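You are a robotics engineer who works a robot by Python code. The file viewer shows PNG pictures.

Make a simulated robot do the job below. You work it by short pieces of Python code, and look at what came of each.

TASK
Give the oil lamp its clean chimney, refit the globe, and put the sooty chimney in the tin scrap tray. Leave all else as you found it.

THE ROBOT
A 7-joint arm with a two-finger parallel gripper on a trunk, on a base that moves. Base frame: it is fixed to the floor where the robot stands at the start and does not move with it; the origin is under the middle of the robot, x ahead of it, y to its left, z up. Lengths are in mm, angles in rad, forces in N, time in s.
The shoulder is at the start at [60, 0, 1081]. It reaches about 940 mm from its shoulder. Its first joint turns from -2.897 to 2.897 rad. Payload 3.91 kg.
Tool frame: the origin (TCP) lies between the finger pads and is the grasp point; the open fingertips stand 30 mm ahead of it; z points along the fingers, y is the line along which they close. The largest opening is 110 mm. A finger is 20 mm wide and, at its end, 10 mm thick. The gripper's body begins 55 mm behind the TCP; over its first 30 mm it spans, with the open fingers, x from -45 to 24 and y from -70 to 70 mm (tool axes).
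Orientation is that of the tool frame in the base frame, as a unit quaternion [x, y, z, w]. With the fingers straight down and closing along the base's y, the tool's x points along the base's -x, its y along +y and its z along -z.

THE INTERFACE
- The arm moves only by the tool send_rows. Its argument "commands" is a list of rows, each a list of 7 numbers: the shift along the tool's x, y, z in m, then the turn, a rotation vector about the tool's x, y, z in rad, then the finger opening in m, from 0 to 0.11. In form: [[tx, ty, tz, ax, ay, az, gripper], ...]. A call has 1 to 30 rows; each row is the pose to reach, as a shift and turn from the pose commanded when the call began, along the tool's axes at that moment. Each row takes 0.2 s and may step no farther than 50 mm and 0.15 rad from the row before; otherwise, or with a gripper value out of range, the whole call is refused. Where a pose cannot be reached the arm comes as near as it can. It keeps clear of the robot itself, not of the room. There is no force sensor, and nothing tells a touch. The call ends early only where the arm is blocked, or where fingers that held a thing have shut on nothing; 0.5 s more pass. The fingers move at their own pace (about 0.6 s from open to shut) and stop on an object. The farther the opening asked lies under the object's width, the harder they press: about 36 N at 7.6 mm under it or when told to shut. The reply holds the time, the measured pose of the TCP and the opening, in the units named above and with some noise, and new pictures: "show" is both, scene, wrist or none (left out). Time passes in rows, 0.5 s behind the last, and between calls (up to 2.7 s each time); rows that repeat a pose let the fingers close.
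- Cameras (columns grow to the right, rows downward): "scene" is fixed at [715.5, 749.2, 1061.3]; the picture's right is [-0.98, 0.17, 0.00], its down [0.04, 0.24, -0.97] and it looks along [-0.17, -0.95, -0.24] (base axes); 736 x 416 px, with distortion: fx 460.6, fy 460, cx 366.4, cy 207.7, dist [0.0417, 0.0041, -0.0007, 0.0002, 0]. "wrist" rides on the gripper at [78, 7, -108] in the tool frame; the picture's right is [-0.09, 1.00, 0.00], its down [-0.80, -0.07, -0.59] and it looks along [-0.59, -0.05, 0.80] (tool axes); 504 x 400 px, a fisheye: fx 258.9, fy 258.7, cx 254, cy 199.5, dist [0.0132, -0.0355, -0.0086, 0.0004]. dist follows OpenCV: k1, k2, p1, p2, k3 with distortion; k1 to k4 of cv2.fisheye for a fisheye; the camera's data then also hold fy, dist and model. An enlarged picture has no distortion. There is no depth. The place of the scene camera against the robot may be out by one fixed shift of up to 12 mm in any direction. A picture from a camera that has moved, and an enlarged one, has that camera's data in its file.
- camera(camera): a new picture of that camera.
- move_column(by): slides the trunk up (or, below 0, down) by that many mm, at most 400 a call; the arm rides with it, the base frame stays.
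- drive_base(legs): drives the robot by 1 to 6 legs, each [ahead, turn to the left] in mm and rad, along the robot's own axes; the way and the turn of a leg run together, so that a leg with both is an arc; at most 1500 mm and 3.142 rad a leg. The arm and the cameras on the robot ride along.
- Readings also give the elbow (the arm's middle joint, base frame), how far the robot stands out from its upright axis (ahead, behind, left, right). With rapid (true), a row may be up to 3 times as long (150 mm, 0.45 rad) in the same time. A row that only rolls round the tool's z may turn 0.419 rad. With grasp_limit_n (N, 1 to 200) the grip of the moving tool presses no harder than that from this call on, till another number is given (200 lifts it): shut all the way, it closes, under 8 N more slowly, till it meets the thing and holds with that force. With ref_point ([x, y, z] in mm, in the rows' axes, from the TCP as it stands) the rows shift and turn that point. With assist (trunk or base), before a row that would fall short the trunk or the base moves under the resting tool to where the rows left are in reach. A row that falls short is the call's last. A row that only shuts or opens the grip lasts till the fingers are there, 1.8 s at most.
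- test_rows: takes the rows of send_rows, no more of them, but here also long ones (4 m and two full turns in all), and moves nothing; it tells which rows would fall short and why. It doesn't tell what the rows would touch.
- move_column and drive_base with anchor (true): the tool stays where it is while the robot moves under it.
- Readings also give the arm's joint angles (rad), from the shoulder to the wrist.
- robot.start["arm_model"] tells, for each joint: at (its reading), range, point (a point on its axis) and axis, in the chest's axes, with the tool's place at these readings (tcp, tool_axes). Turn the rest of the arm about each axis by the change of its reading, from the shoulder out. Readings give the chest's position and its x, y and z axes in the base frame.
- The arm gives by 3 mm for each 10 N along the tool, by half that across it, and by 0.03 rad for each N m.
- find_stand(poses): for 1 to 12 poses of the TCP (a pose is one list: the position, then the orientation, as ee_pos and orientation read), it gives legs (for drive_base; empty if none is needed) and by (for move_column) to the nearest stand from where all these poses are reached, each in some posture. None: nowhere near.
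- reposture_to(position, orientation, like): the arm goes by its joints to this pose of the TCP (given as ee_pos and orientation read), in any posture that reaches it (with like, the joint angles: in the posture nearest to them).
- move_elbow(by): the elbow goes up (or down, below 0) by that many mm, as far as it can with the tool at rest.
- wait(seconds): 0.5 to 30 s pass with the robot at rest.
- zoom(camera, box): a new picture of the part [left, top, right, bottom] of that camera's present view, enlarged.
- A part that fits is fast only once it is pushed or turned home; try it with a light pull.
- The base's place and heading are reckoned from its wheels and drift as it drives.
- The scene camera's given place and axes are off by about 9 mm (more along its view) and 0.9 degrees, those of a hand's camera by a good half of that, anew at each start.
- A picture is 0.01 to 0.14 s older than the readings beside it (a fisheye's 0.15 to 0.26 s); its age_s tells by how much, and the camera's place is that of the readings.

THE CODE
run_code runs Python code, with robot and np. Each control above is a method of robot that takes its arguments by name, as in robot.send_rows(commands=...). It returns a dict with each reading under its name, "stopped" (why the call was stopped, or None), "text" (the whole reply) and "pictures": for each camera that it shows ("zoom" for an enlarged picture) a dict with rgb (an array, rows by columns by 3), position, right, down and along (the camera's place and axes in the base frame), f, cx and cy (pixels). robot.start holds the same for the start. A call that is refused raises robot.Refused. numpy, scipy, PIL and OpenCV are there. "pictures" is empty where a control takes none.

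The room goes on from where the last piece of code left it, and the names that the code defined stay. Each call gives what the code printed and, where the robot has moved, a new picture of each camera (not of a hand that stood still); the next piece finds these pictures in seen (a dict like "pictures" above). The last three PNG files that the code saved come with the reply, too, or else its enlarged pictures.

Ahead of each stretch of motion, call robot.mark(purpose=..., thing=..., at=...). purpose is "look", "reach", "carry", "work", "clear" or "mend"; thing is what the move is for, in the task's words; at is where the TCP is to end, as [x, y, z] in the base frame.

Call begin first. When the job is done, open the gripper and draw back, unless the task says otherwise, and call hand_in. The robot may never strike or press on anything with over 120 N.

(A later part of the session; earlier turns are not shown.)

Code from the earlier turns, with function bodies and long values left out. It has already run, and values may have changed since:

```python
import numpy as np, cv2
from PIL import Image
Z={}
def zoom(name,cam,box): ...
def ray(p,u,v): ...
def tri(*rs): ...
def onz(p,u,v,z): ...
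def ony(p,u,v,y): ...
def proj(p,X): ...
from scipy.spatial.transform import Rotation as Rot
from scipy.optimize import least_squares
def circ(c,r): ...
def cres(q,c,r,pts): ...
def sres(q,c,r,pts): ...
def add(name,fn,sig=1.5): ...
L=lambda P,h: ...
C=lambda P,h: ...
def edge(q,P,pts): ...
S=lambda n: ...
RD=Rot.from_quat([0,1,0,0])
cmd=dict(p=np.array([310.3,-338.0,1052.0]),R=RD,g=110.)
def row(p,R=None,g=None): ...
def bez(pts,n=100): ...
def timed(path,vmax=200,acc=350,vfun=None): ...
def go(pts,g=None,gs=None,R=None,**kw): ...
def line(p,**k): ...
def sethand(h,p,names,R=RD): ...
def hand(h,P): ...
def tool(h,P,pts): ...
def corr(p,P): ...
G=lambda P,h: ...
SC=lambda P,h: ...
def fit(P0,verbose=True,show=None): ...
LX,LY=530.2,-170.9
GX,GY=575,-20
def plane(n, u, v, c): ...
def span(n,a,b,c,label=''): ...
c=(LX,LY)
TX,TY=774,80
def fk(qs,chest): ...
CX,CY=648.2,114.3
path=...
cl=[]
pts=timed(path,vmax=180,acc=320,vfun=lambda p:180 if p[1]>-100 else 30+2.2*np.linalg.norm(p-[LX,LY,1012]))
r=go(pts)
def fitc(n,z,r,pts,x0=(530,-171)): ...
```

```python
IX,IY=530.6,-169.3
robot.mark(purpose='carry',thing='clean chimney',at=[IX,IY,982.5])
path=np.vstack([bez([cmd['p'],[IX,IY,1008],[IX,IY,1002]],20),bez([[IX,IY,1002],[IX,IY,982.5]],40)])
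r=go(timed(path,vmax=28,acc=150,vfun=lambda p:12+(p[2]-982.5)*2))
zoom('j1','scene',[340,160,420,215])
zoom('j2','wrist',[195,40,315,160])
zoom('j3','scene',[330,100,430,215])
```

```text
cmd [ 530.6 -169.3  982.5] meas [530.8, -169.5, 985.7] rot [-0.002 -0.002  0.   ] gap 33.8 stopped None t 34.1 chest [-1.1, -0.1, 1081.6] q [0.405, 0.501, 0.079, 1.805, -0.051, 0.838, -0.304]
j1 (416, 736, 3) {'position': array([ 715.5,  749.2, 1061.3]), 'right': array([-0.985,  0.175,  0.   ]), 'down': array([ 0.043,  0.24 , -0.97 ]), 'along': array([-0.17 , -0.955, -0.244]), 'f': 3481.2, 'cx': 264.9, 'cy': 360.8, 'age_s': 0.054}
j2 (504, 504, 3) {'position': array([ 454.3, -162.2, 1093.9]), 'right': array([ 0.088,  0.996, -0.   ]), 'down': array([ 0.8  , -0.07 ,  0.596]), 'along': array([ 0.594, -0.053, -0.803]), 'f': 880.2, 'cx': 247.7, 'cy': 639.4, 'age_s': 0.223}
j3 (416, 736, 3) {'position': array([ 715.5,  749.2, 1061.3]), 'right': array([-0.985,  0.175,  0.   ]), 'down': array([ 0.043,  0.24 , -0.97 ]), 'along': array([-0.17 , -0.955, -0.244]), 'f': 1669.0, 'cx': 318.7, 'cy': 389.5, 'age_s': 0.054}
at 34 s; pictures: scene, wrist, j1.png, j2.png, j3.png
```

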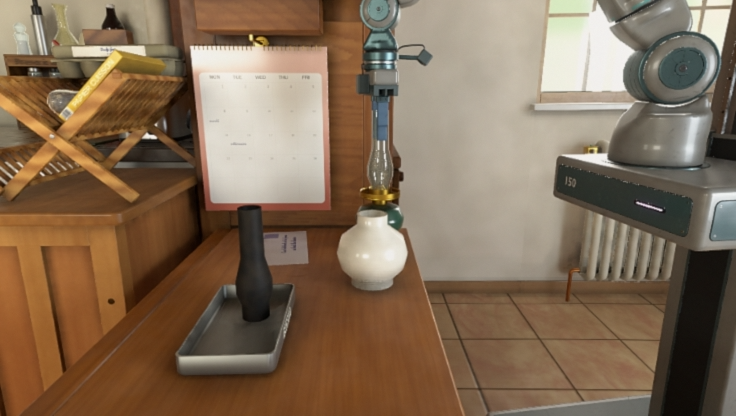

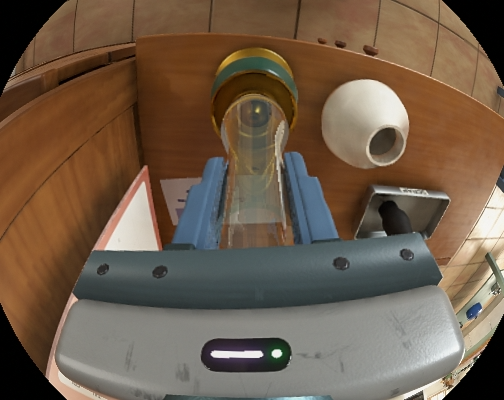

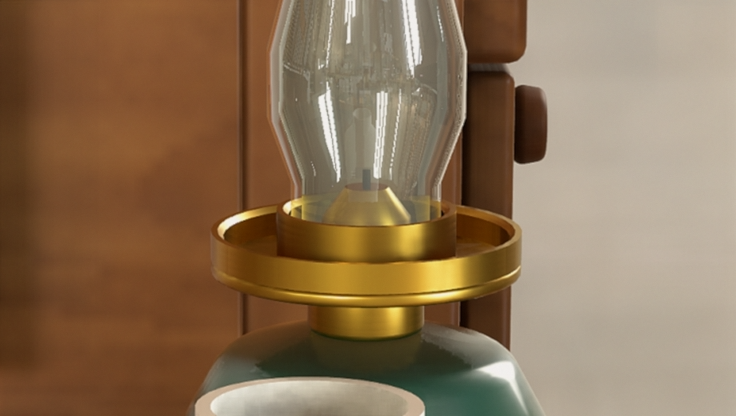

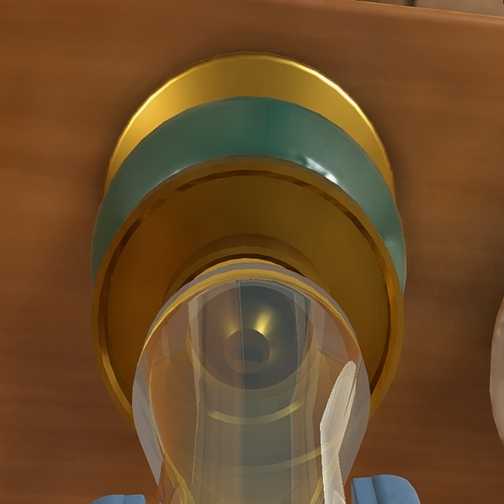

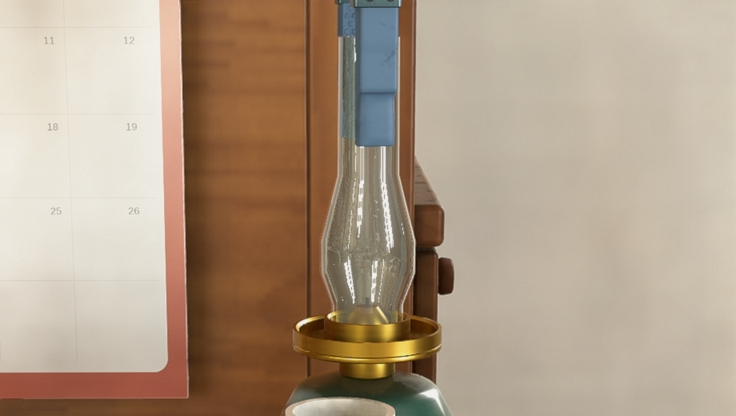

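```python
robot.mark(purpose='clear',thing='clean chimney',at=[IX,IY,1050])
go([cmd['p']],g=72)
robot.mark(purpose='reach',thing='globe',at=[GX,GY,854.5])
path=np.vstack([bez([cmd['p'],[IX,IY,1045]]),bez([[IX,IY,1045],[IX,IY,1108],[560,-70,1095],[GX,GY,1040],[GX,GY,890]]),bez([[GX,GY,890],[GX,GY,854.5]])])
pts=timed(path,vmax=190,acc=320,vfun=lambda p:40+(p[2]-854.5)*2.5)
r=go(pts)
zoom('k1','scene',[300,190,440,310])
zoom('k2','wrist',[150,40,360,250])
```

```text
cmd [ 530.6 -169.3  982.5] meas [530.9, -168.7, 982.3] rot [ 0.    -0.002  0.   ] gap 72.1 stopped None t 34.8 chest [-0.9, -0.1, 1081.4] q [0.407, 0.504, 0.079, 1.806, -0.051, 0.831, -0.305]
cmd [575.  -20.  854.5] meas [575.5, -19.9, 855.9] rot [ 0.    -0.004  0.   ] gap 72.1 stopped None t 38.1 chest [-0.8, -0.1, 1081.2] q [0.124, 0.763, 0.115, 1.792, -0.141, 0.592, 0.075]
k1 (416, 736, 3) {'position': array([ 715.5,  749.2, 1061.3]), 'right': array([-0.985,  0.175,  0.   ]), 'down': array([ 0.043,  0.24 , -0.97 ]), 'along': array([-0.17 , -0.955, -0.244]), 'f': 1597.6, 'cx': 355.5, 'cy': 61.3, 'age_s': 0.063}
k2 (504, 504, 3) {'position': array([498.2, -12.1, 964.2]), 'right': array([ 0.087,  0.996, -0.   ]), 'down': array([ 0.8  , -0.07 ,  0.596]), 'along': array([ 0.594, -0.052, -0.803]), 'f': 500.6, 'cx': 248.9, 'cy': 391.2, 'age_s': 0.233}
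at 38 s; pictures: scene, wrist, k1.png, k2.png
```

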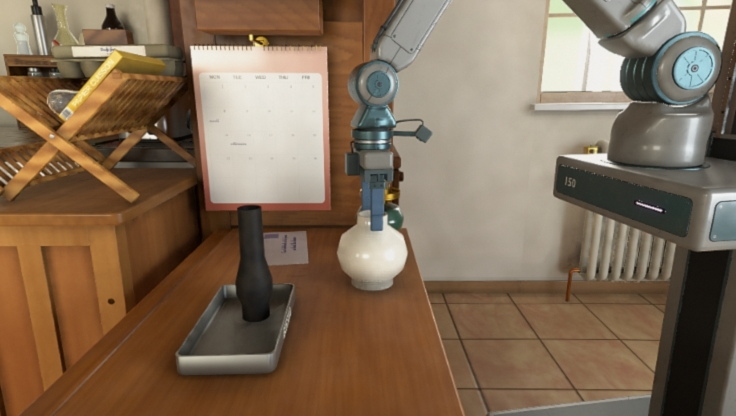

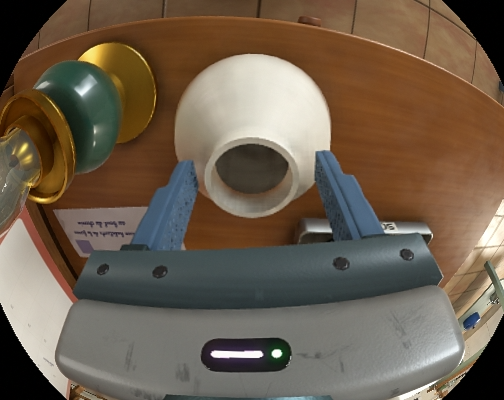

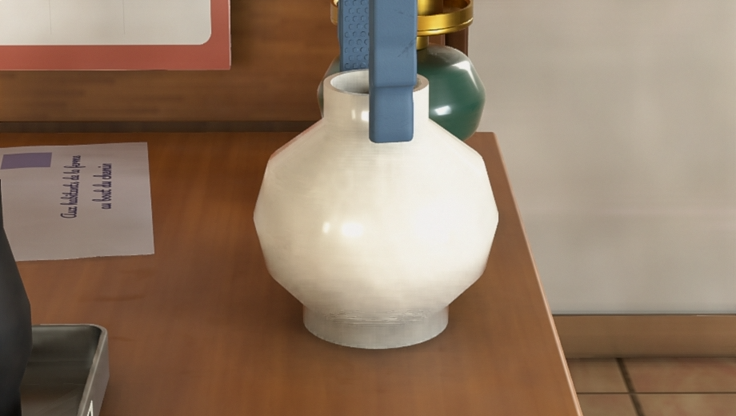

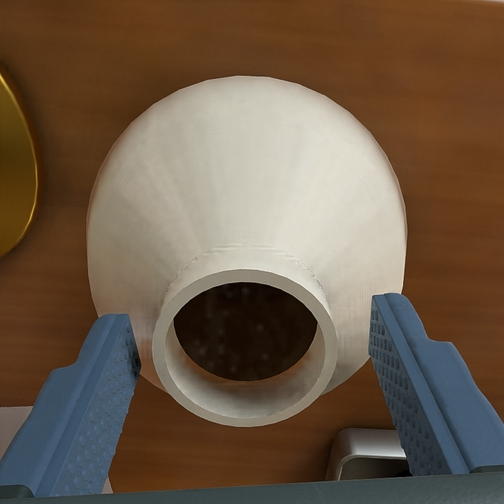

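```python
p0=np.array([574.6,-21.8,854.3])
r=go([p0,p0],gs=[62,0],grasp_limit_n=15)
assert 49<r['finger_gap']<55
robot.mark(purpose='carry',thing='globe',at=[IX,IY,981])
top=[530.8,-169.6,1168]
path=np.vstack([bez([p0,[p0[0],p0[1],950]]),bez([[p0[0],p0[1],950],[p0[0],p0[1],1060],[p0[0],p0[1],1170],[560,-70,1195],top])])
pts=timed(path,vmax=180,acc=280,vfun=lambda p:40+2.5*np.linalg.norm(p-top))
r=go(pts)
zoom('l1','scene',[320,20,440,130])
zoom('l2','wrist',[170,35,340,225])
zoom('l3','scene',[330,100,430,215])
```

```text
cmd [574.6 -21.8 854.3] meas [575.7, -23.0, 855.2] rot [ 0.    -0.004 -0.002] gap 51.4 stopped None t 39.6 chest [-0.7, -0.1, 1081.2] q [0.129, 0.763, 0.115, 1.792, -0.143, 0.592, 0.072]
cmd [ 530.8 -169.6 1168. ] meas [531.9, -169.9, 1167.5] rot [ 0.    -0.002 -0.002] gap 51.4 stopped None t 43.2 chest [-0.6, -0.2, 1081.2] q [0.4, 0.316, 0.07, 1.525, -0.023, 1.299, -0.328]
l1 (416, 736, 3) {'position': array([ 715.5,  749.2, 1061.3]), 'right': array([-0.985,  0.175,  0.   ]), 'down': array([ 0.043,  0.24 , -0.97 ]), 'along': array([-0.17 , -0.955, -0.244]), 'f': 1758.5, 'cx': 316.2, 'cy': 712.0, 'age_s': 0.109}
l2 (504, 504, 3) {'position': array([ 455.9, -161.8, 1276.4]), 'right': array([0.088, 0.996, 0.001]), 'down': array([ 0.799, -0.072,  0.597]), 'along': array([ 0.594, -0.052, -0.803]), 'f': 572.6, 'cx': 248.8, 'cy': 445.1, 'age_s': 0.212}
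l3 (416, 736, 3) {'position': array([ 715.5,  749.2, 1061.3]), 'right': array([-0.985,  0.175,  0.   ]), 'down': array([ 0.043,  0.24 , -0.97 ]), 'along': array([-0.17 , -0.955, -0.244]), 'f': 1669.0, 'cx': 318.7, 'cy': 389.5, 'age_s': 0.109}
at 43 s; pictures: scene, wrist, l1.png, l2.png, l3.png
```

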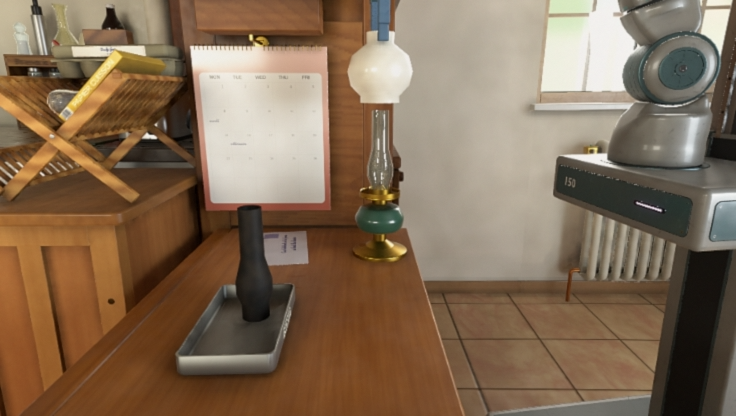

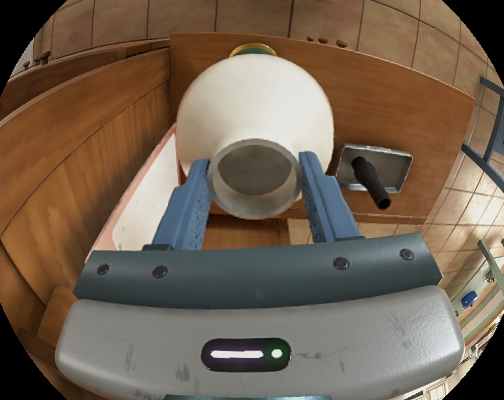

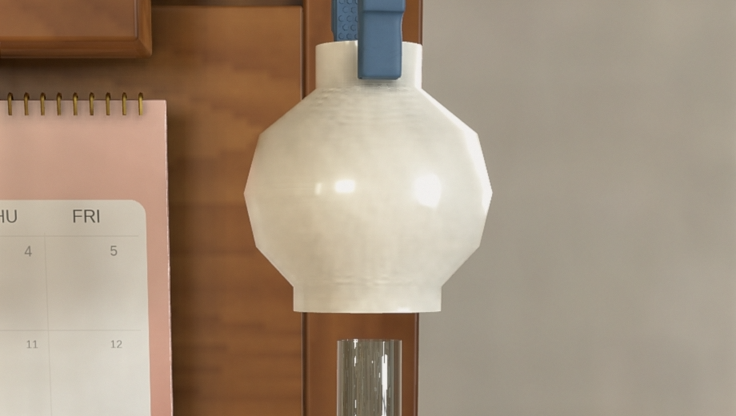

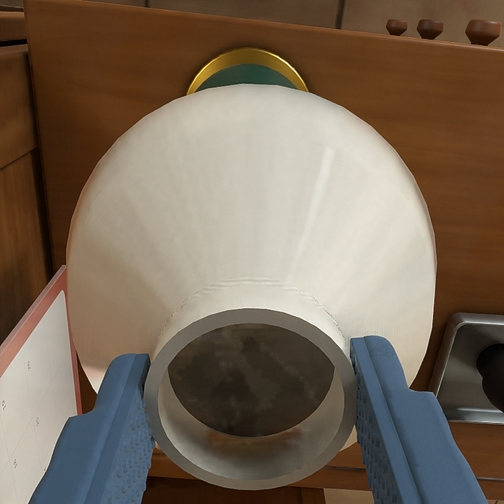

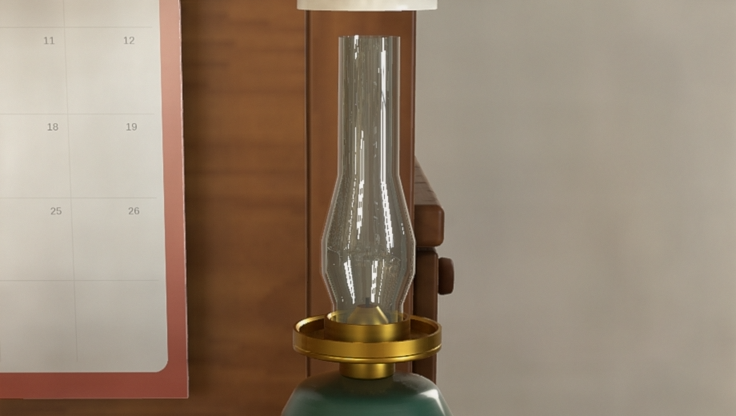

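```python
span('l1',(293,311.5),(441,311.5),c,'globe bottom')
span('l1',(315,44),(423,44),c,'globe top')
e=[530.0,-170.3,996]
path=np.vstack([bez([cmd['p'],[e[0],e[1],1155],[e[0],e[1],1140]],20),bez([[e[0],e[1],1140],e])])
r=go(timed(path,vmax=120,acc=250,vfun=lambda p:25+(p[2]-996)*1.2))
zoom('m1','scene',[340,160,420,215])
zoom('m2','wrist',[150,60,360,270])
zoom('m3','scene',[330,100,430,215])
```

```text
globe bottom off 1.0 z 1027.3 width 76.8
globe top off 0.8 z 1157.8 width 54.0
cmd [ 530.  -170.3  996. ] meas [530.9, -170.5, 996.3] rot [ 0.    -0.002 -0.002] gap 51.4 stopped None t 46.0 chest [-0.6, -0.3, 1080.8] q [0.417, 0.48, 0.089, 1.799, -0.054, 0.862, -0.304]
m1 (416, 736, 3) {'position': array([ 715.5,  749.2, 1061.3]), 'right': array([-0.985,  0.175,  0.   ]), 'down': array([ 0.043,  0.24 , -0.97 ]), 'along': array([-0.17 , -0.955, -0.244]), 'f': 3481.2, 'cx': 264.9, 'cy': 360.8, 'age_s': 0.116}
m2 (504, 504, 3) {'position': array([ 453. , -163.9, 1104. ]), 'right': array([0.085, 0.996, 0.   ]), 'down': array([ 0.8  , -0.069,  0.596]), 'along': array([ 0.594, -0.051, -0.803]), 'f': 522.5, 'cx': 248.9, 'cy': 342.1, 'age_s': 0.219}
m3 (416, 736, 3) {'position': array([ 715.5,  749.2, 1061.3]), 'right': array([-0.985,  0.175,  0.   ]), 'down': array([ 0.043,  0.24 , -0.97 ]), 'along': array([-0.17 , -0.955, -0.244]), 'f': 1669.0, 'cx': 318.7, 'cy': 389.5, 'age_s': 0.116}
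at 46 s; pictures: scene, wrist, m1.png, m2.png, m3.png
```

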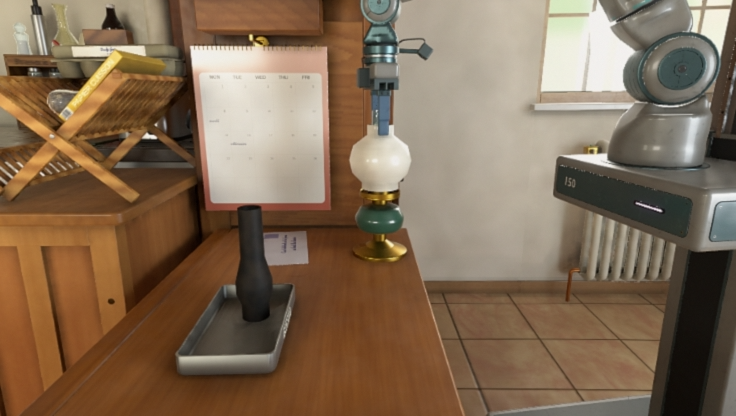

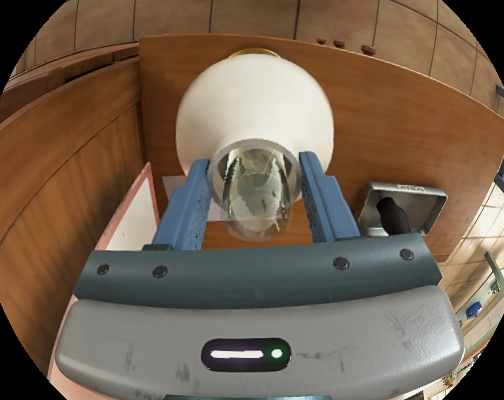

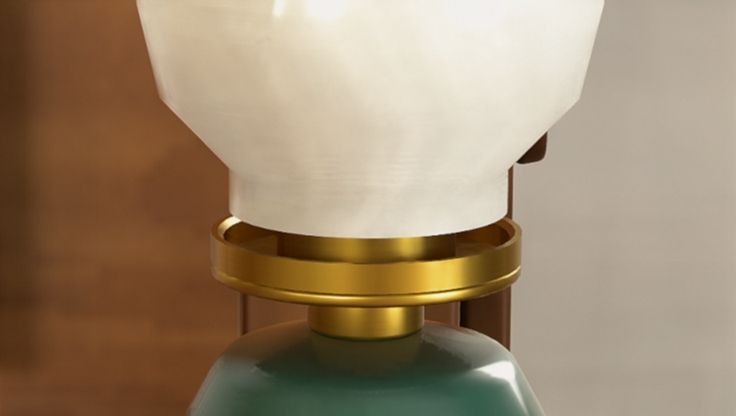

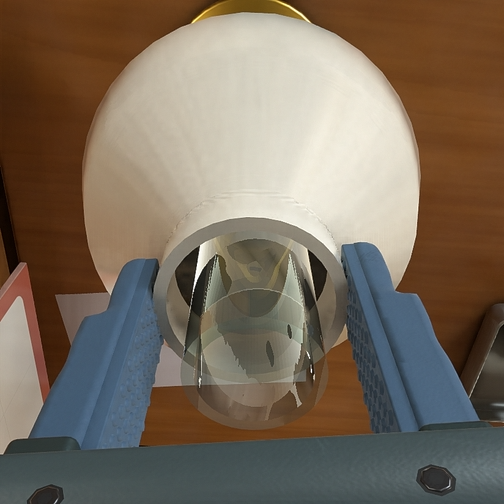

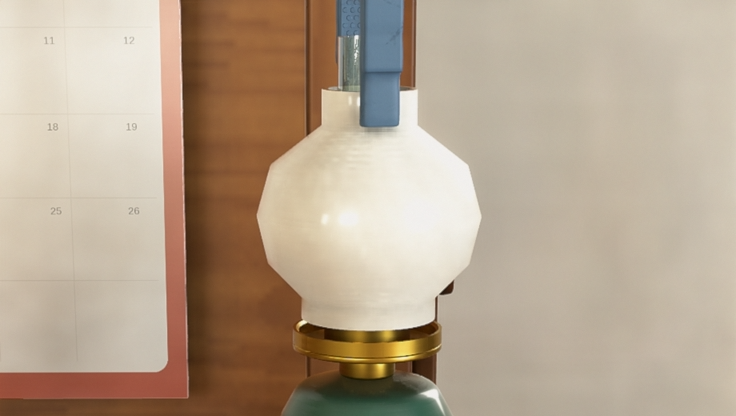

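```python
robot.mark(purpose='carry',thing='globe',at=[530.4,-170.3,980])
r=go(line([530.4,-170.3,980],vmax=22,acc=150,vfun=lambda p:12+(p[2]-980)*2))
zoom('n1','scene',[330,175,430,235])
zoom('n2','scene',[330,100,430,215])
Image.fromarray(np.vstack([np.hstack([Z['s3']['rgb'][:,150:590],Z['n1']['rgb'][:,150:590]]),np.hstack([Z['b1']['rgb'][:,150:590],Z['n2']['rgb'][:,150:590]])])).save('cmp.png')
```

```text
cmd [ 530.4 -170.3  980. ] meas [531.0, -171.3, 981.8] rot [ 0.    -0.002 -0.002] gap 51.4 stopped None t 47.2 chest [-1.1, -0.1, 1080.9] q [0.415, 0.504, 0.087, 1.806, -0.056, 0.833, -0.304]
n1 (416, 736, 3) {'position': array([ 715.5,  749.2, 1061.3]), 'right': array([-0.985,  0.175,  0.   ]), 'down': array([ 0.043,  0.24 , -0.97 ]), 'along': array([-0.17 , -0.955, -0.244]), 'f': 3188.8, 'cx': 273.9, 'cy': 226.8, 'age_s': 0.052}
n2 (416, 736, 3) {'position': array([ 715.5,  749.2, 1061.3]), 'right': array([-0.985,  0.175,  0.   ]), 'down': array([ 0.043,  0.24 , -0.97 ]), 'along': array([-0.17 , -0.955, -0.244]), 'f': 1669.0, 'cx': 318.7, 'cy': 389.5, 'age_s': 0.052}
at 47 s; pictures: scene, wrist, n1.png, n2.png, cmp.png
```

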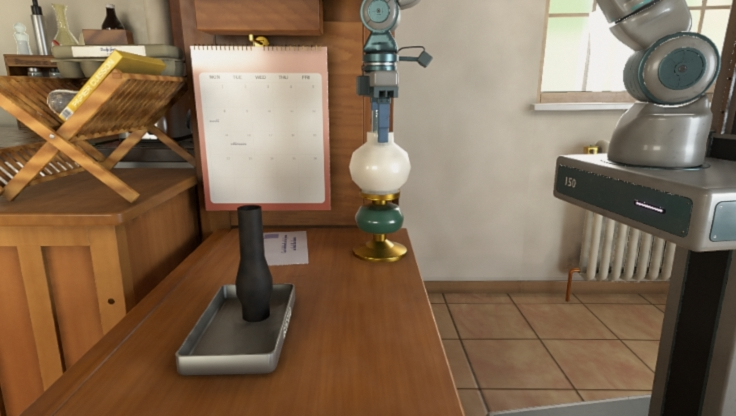

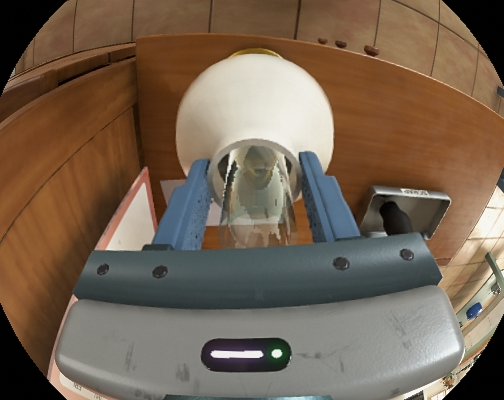

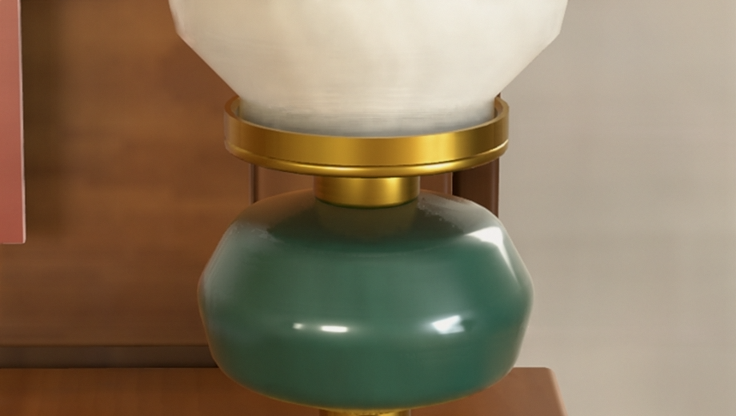

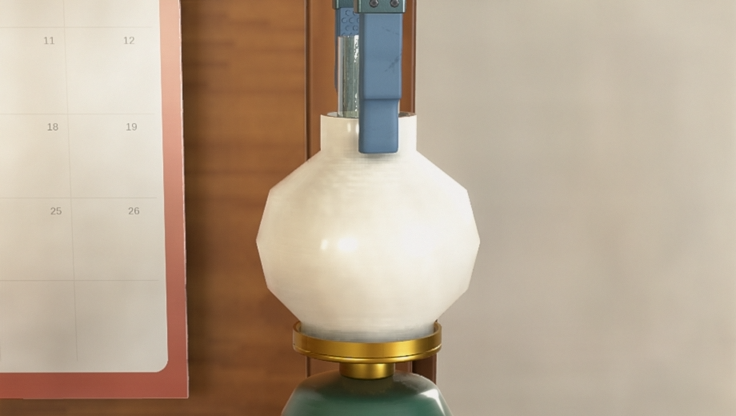

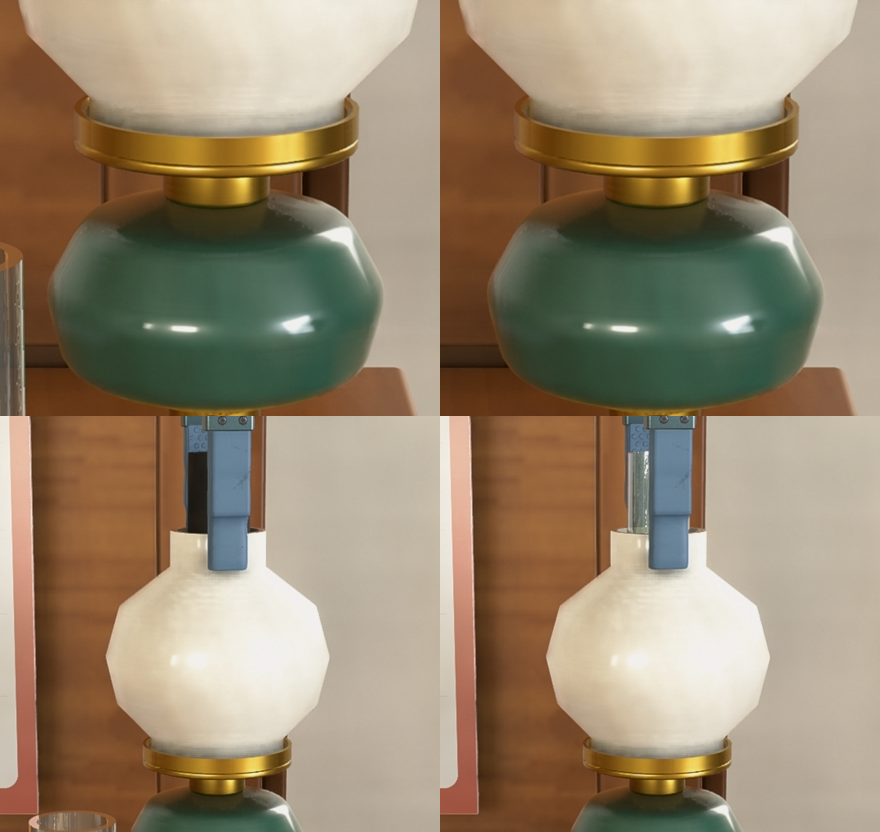

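```python
end=[410,-170,1110]
robot.mark(purpose='clear',thing='globe',at=end)
go([cmd['p']],g=82)
p0=cmd['p'].copy()
path=np.vstack([bez([p0,[p0[0],p0[1],1030]]),bez([[p0[0],p0[1],1030],[p0[0],p0[1],1100],[470,-170,1110],end])])
pts=timed(path,vmax=160,acc=300)
r=go(pts,gs=np.linspace(86,110,len(pts)))
zoom('o1','scene',[310,95,450,275])
zoom('o2','scene',[160,195,340,385])
zoom('o3','wrist',[190,120,440,270])
```

```text
cmd [ 530.4 -170.3  980. ] meas [530.0, -171.3, 979.4] rot [ 0.    -0.002  0.   ] gap 81.8 stopped None t 47.8 chest [1.4, -0.7, 1080.6] q [0.415, 0.508, 0.086, 1.808, -0.056, 0.826, -0.304]
cmd [ 410. -170. 1110.] meas [410.3, -170.0, 1110.4] rot [-0.002 -0.004  0.   ] gap 107.8 stopped None t 50.2 chest [1.5, -0.7, 1080.7] q [0.503, 0.077, 0.052, 2.012, -0.003, 1.049, -0.45]
o1 (416, 736, 3) {'position': array([ 715.5,  749.2, 1061.3]), 'right': array([-0.985,  0.175,  0.   ]), 'down': array([ 0.043,  0.24 , -0.97 ]), 'along': array([-0.17 , -0.955, -0.244]), 'f': 1065.3, 'cx': 336.5, 'cy': 260.1, 'age_s': 0.076}
o2 (416, 736, 3) {'position': array([ 715.5,  749.2, 1061.3]), 'right': array([-0.985,  0.175,  0.   ]), 'down': array([ 0.043,  0.24 , -0.97 ]), 'along': array([-0.17 , -0.955, -0.244]), 'f': 1012.1, 'cx': 621.7, 'cy': 27.9, 'age_s': 0.076}
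o3 (504, 504, 3) {'position': array([ 333.6, -162.6, 1218. ]), 'right': array([0.087, 0.996, 0.   ]), 'down': array([ 0.798, -0.07 ,  0.598]), 'along': array([ 0.596, -0.052, -0.801]), 'f': 426.0, 'cx': 110.7, 'cy': 262.1, 'age_s': 0.212}
at 50 s; pictures: scene, wrist, o1.png, o2.png, o3.png
```

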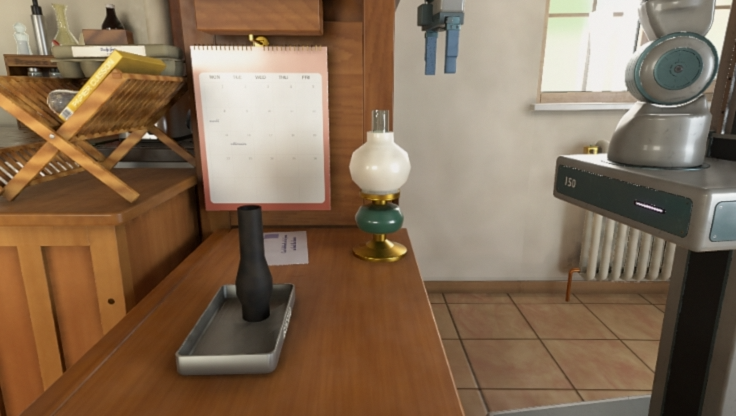

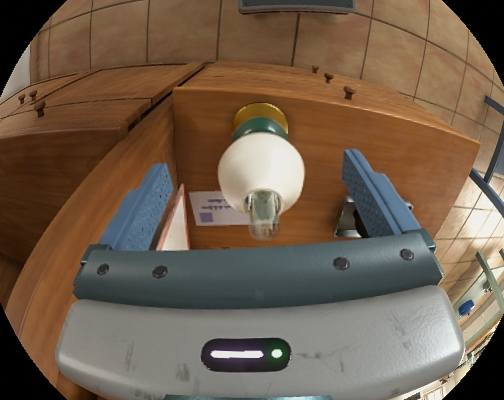

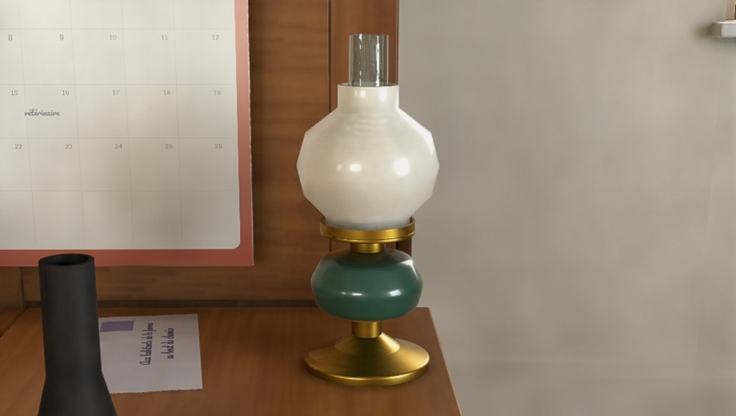

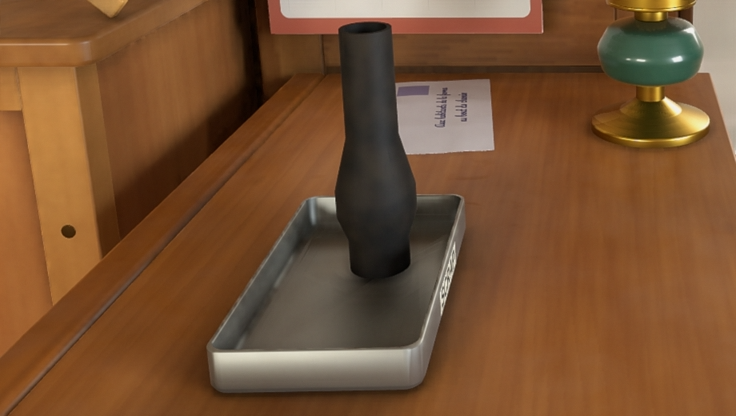

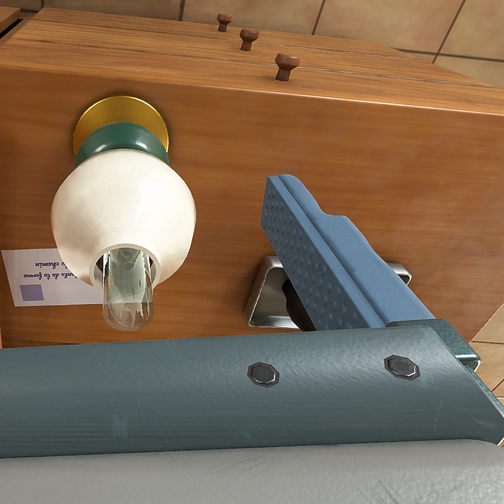

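Request:
hand_in()

```text
Handed in.
```

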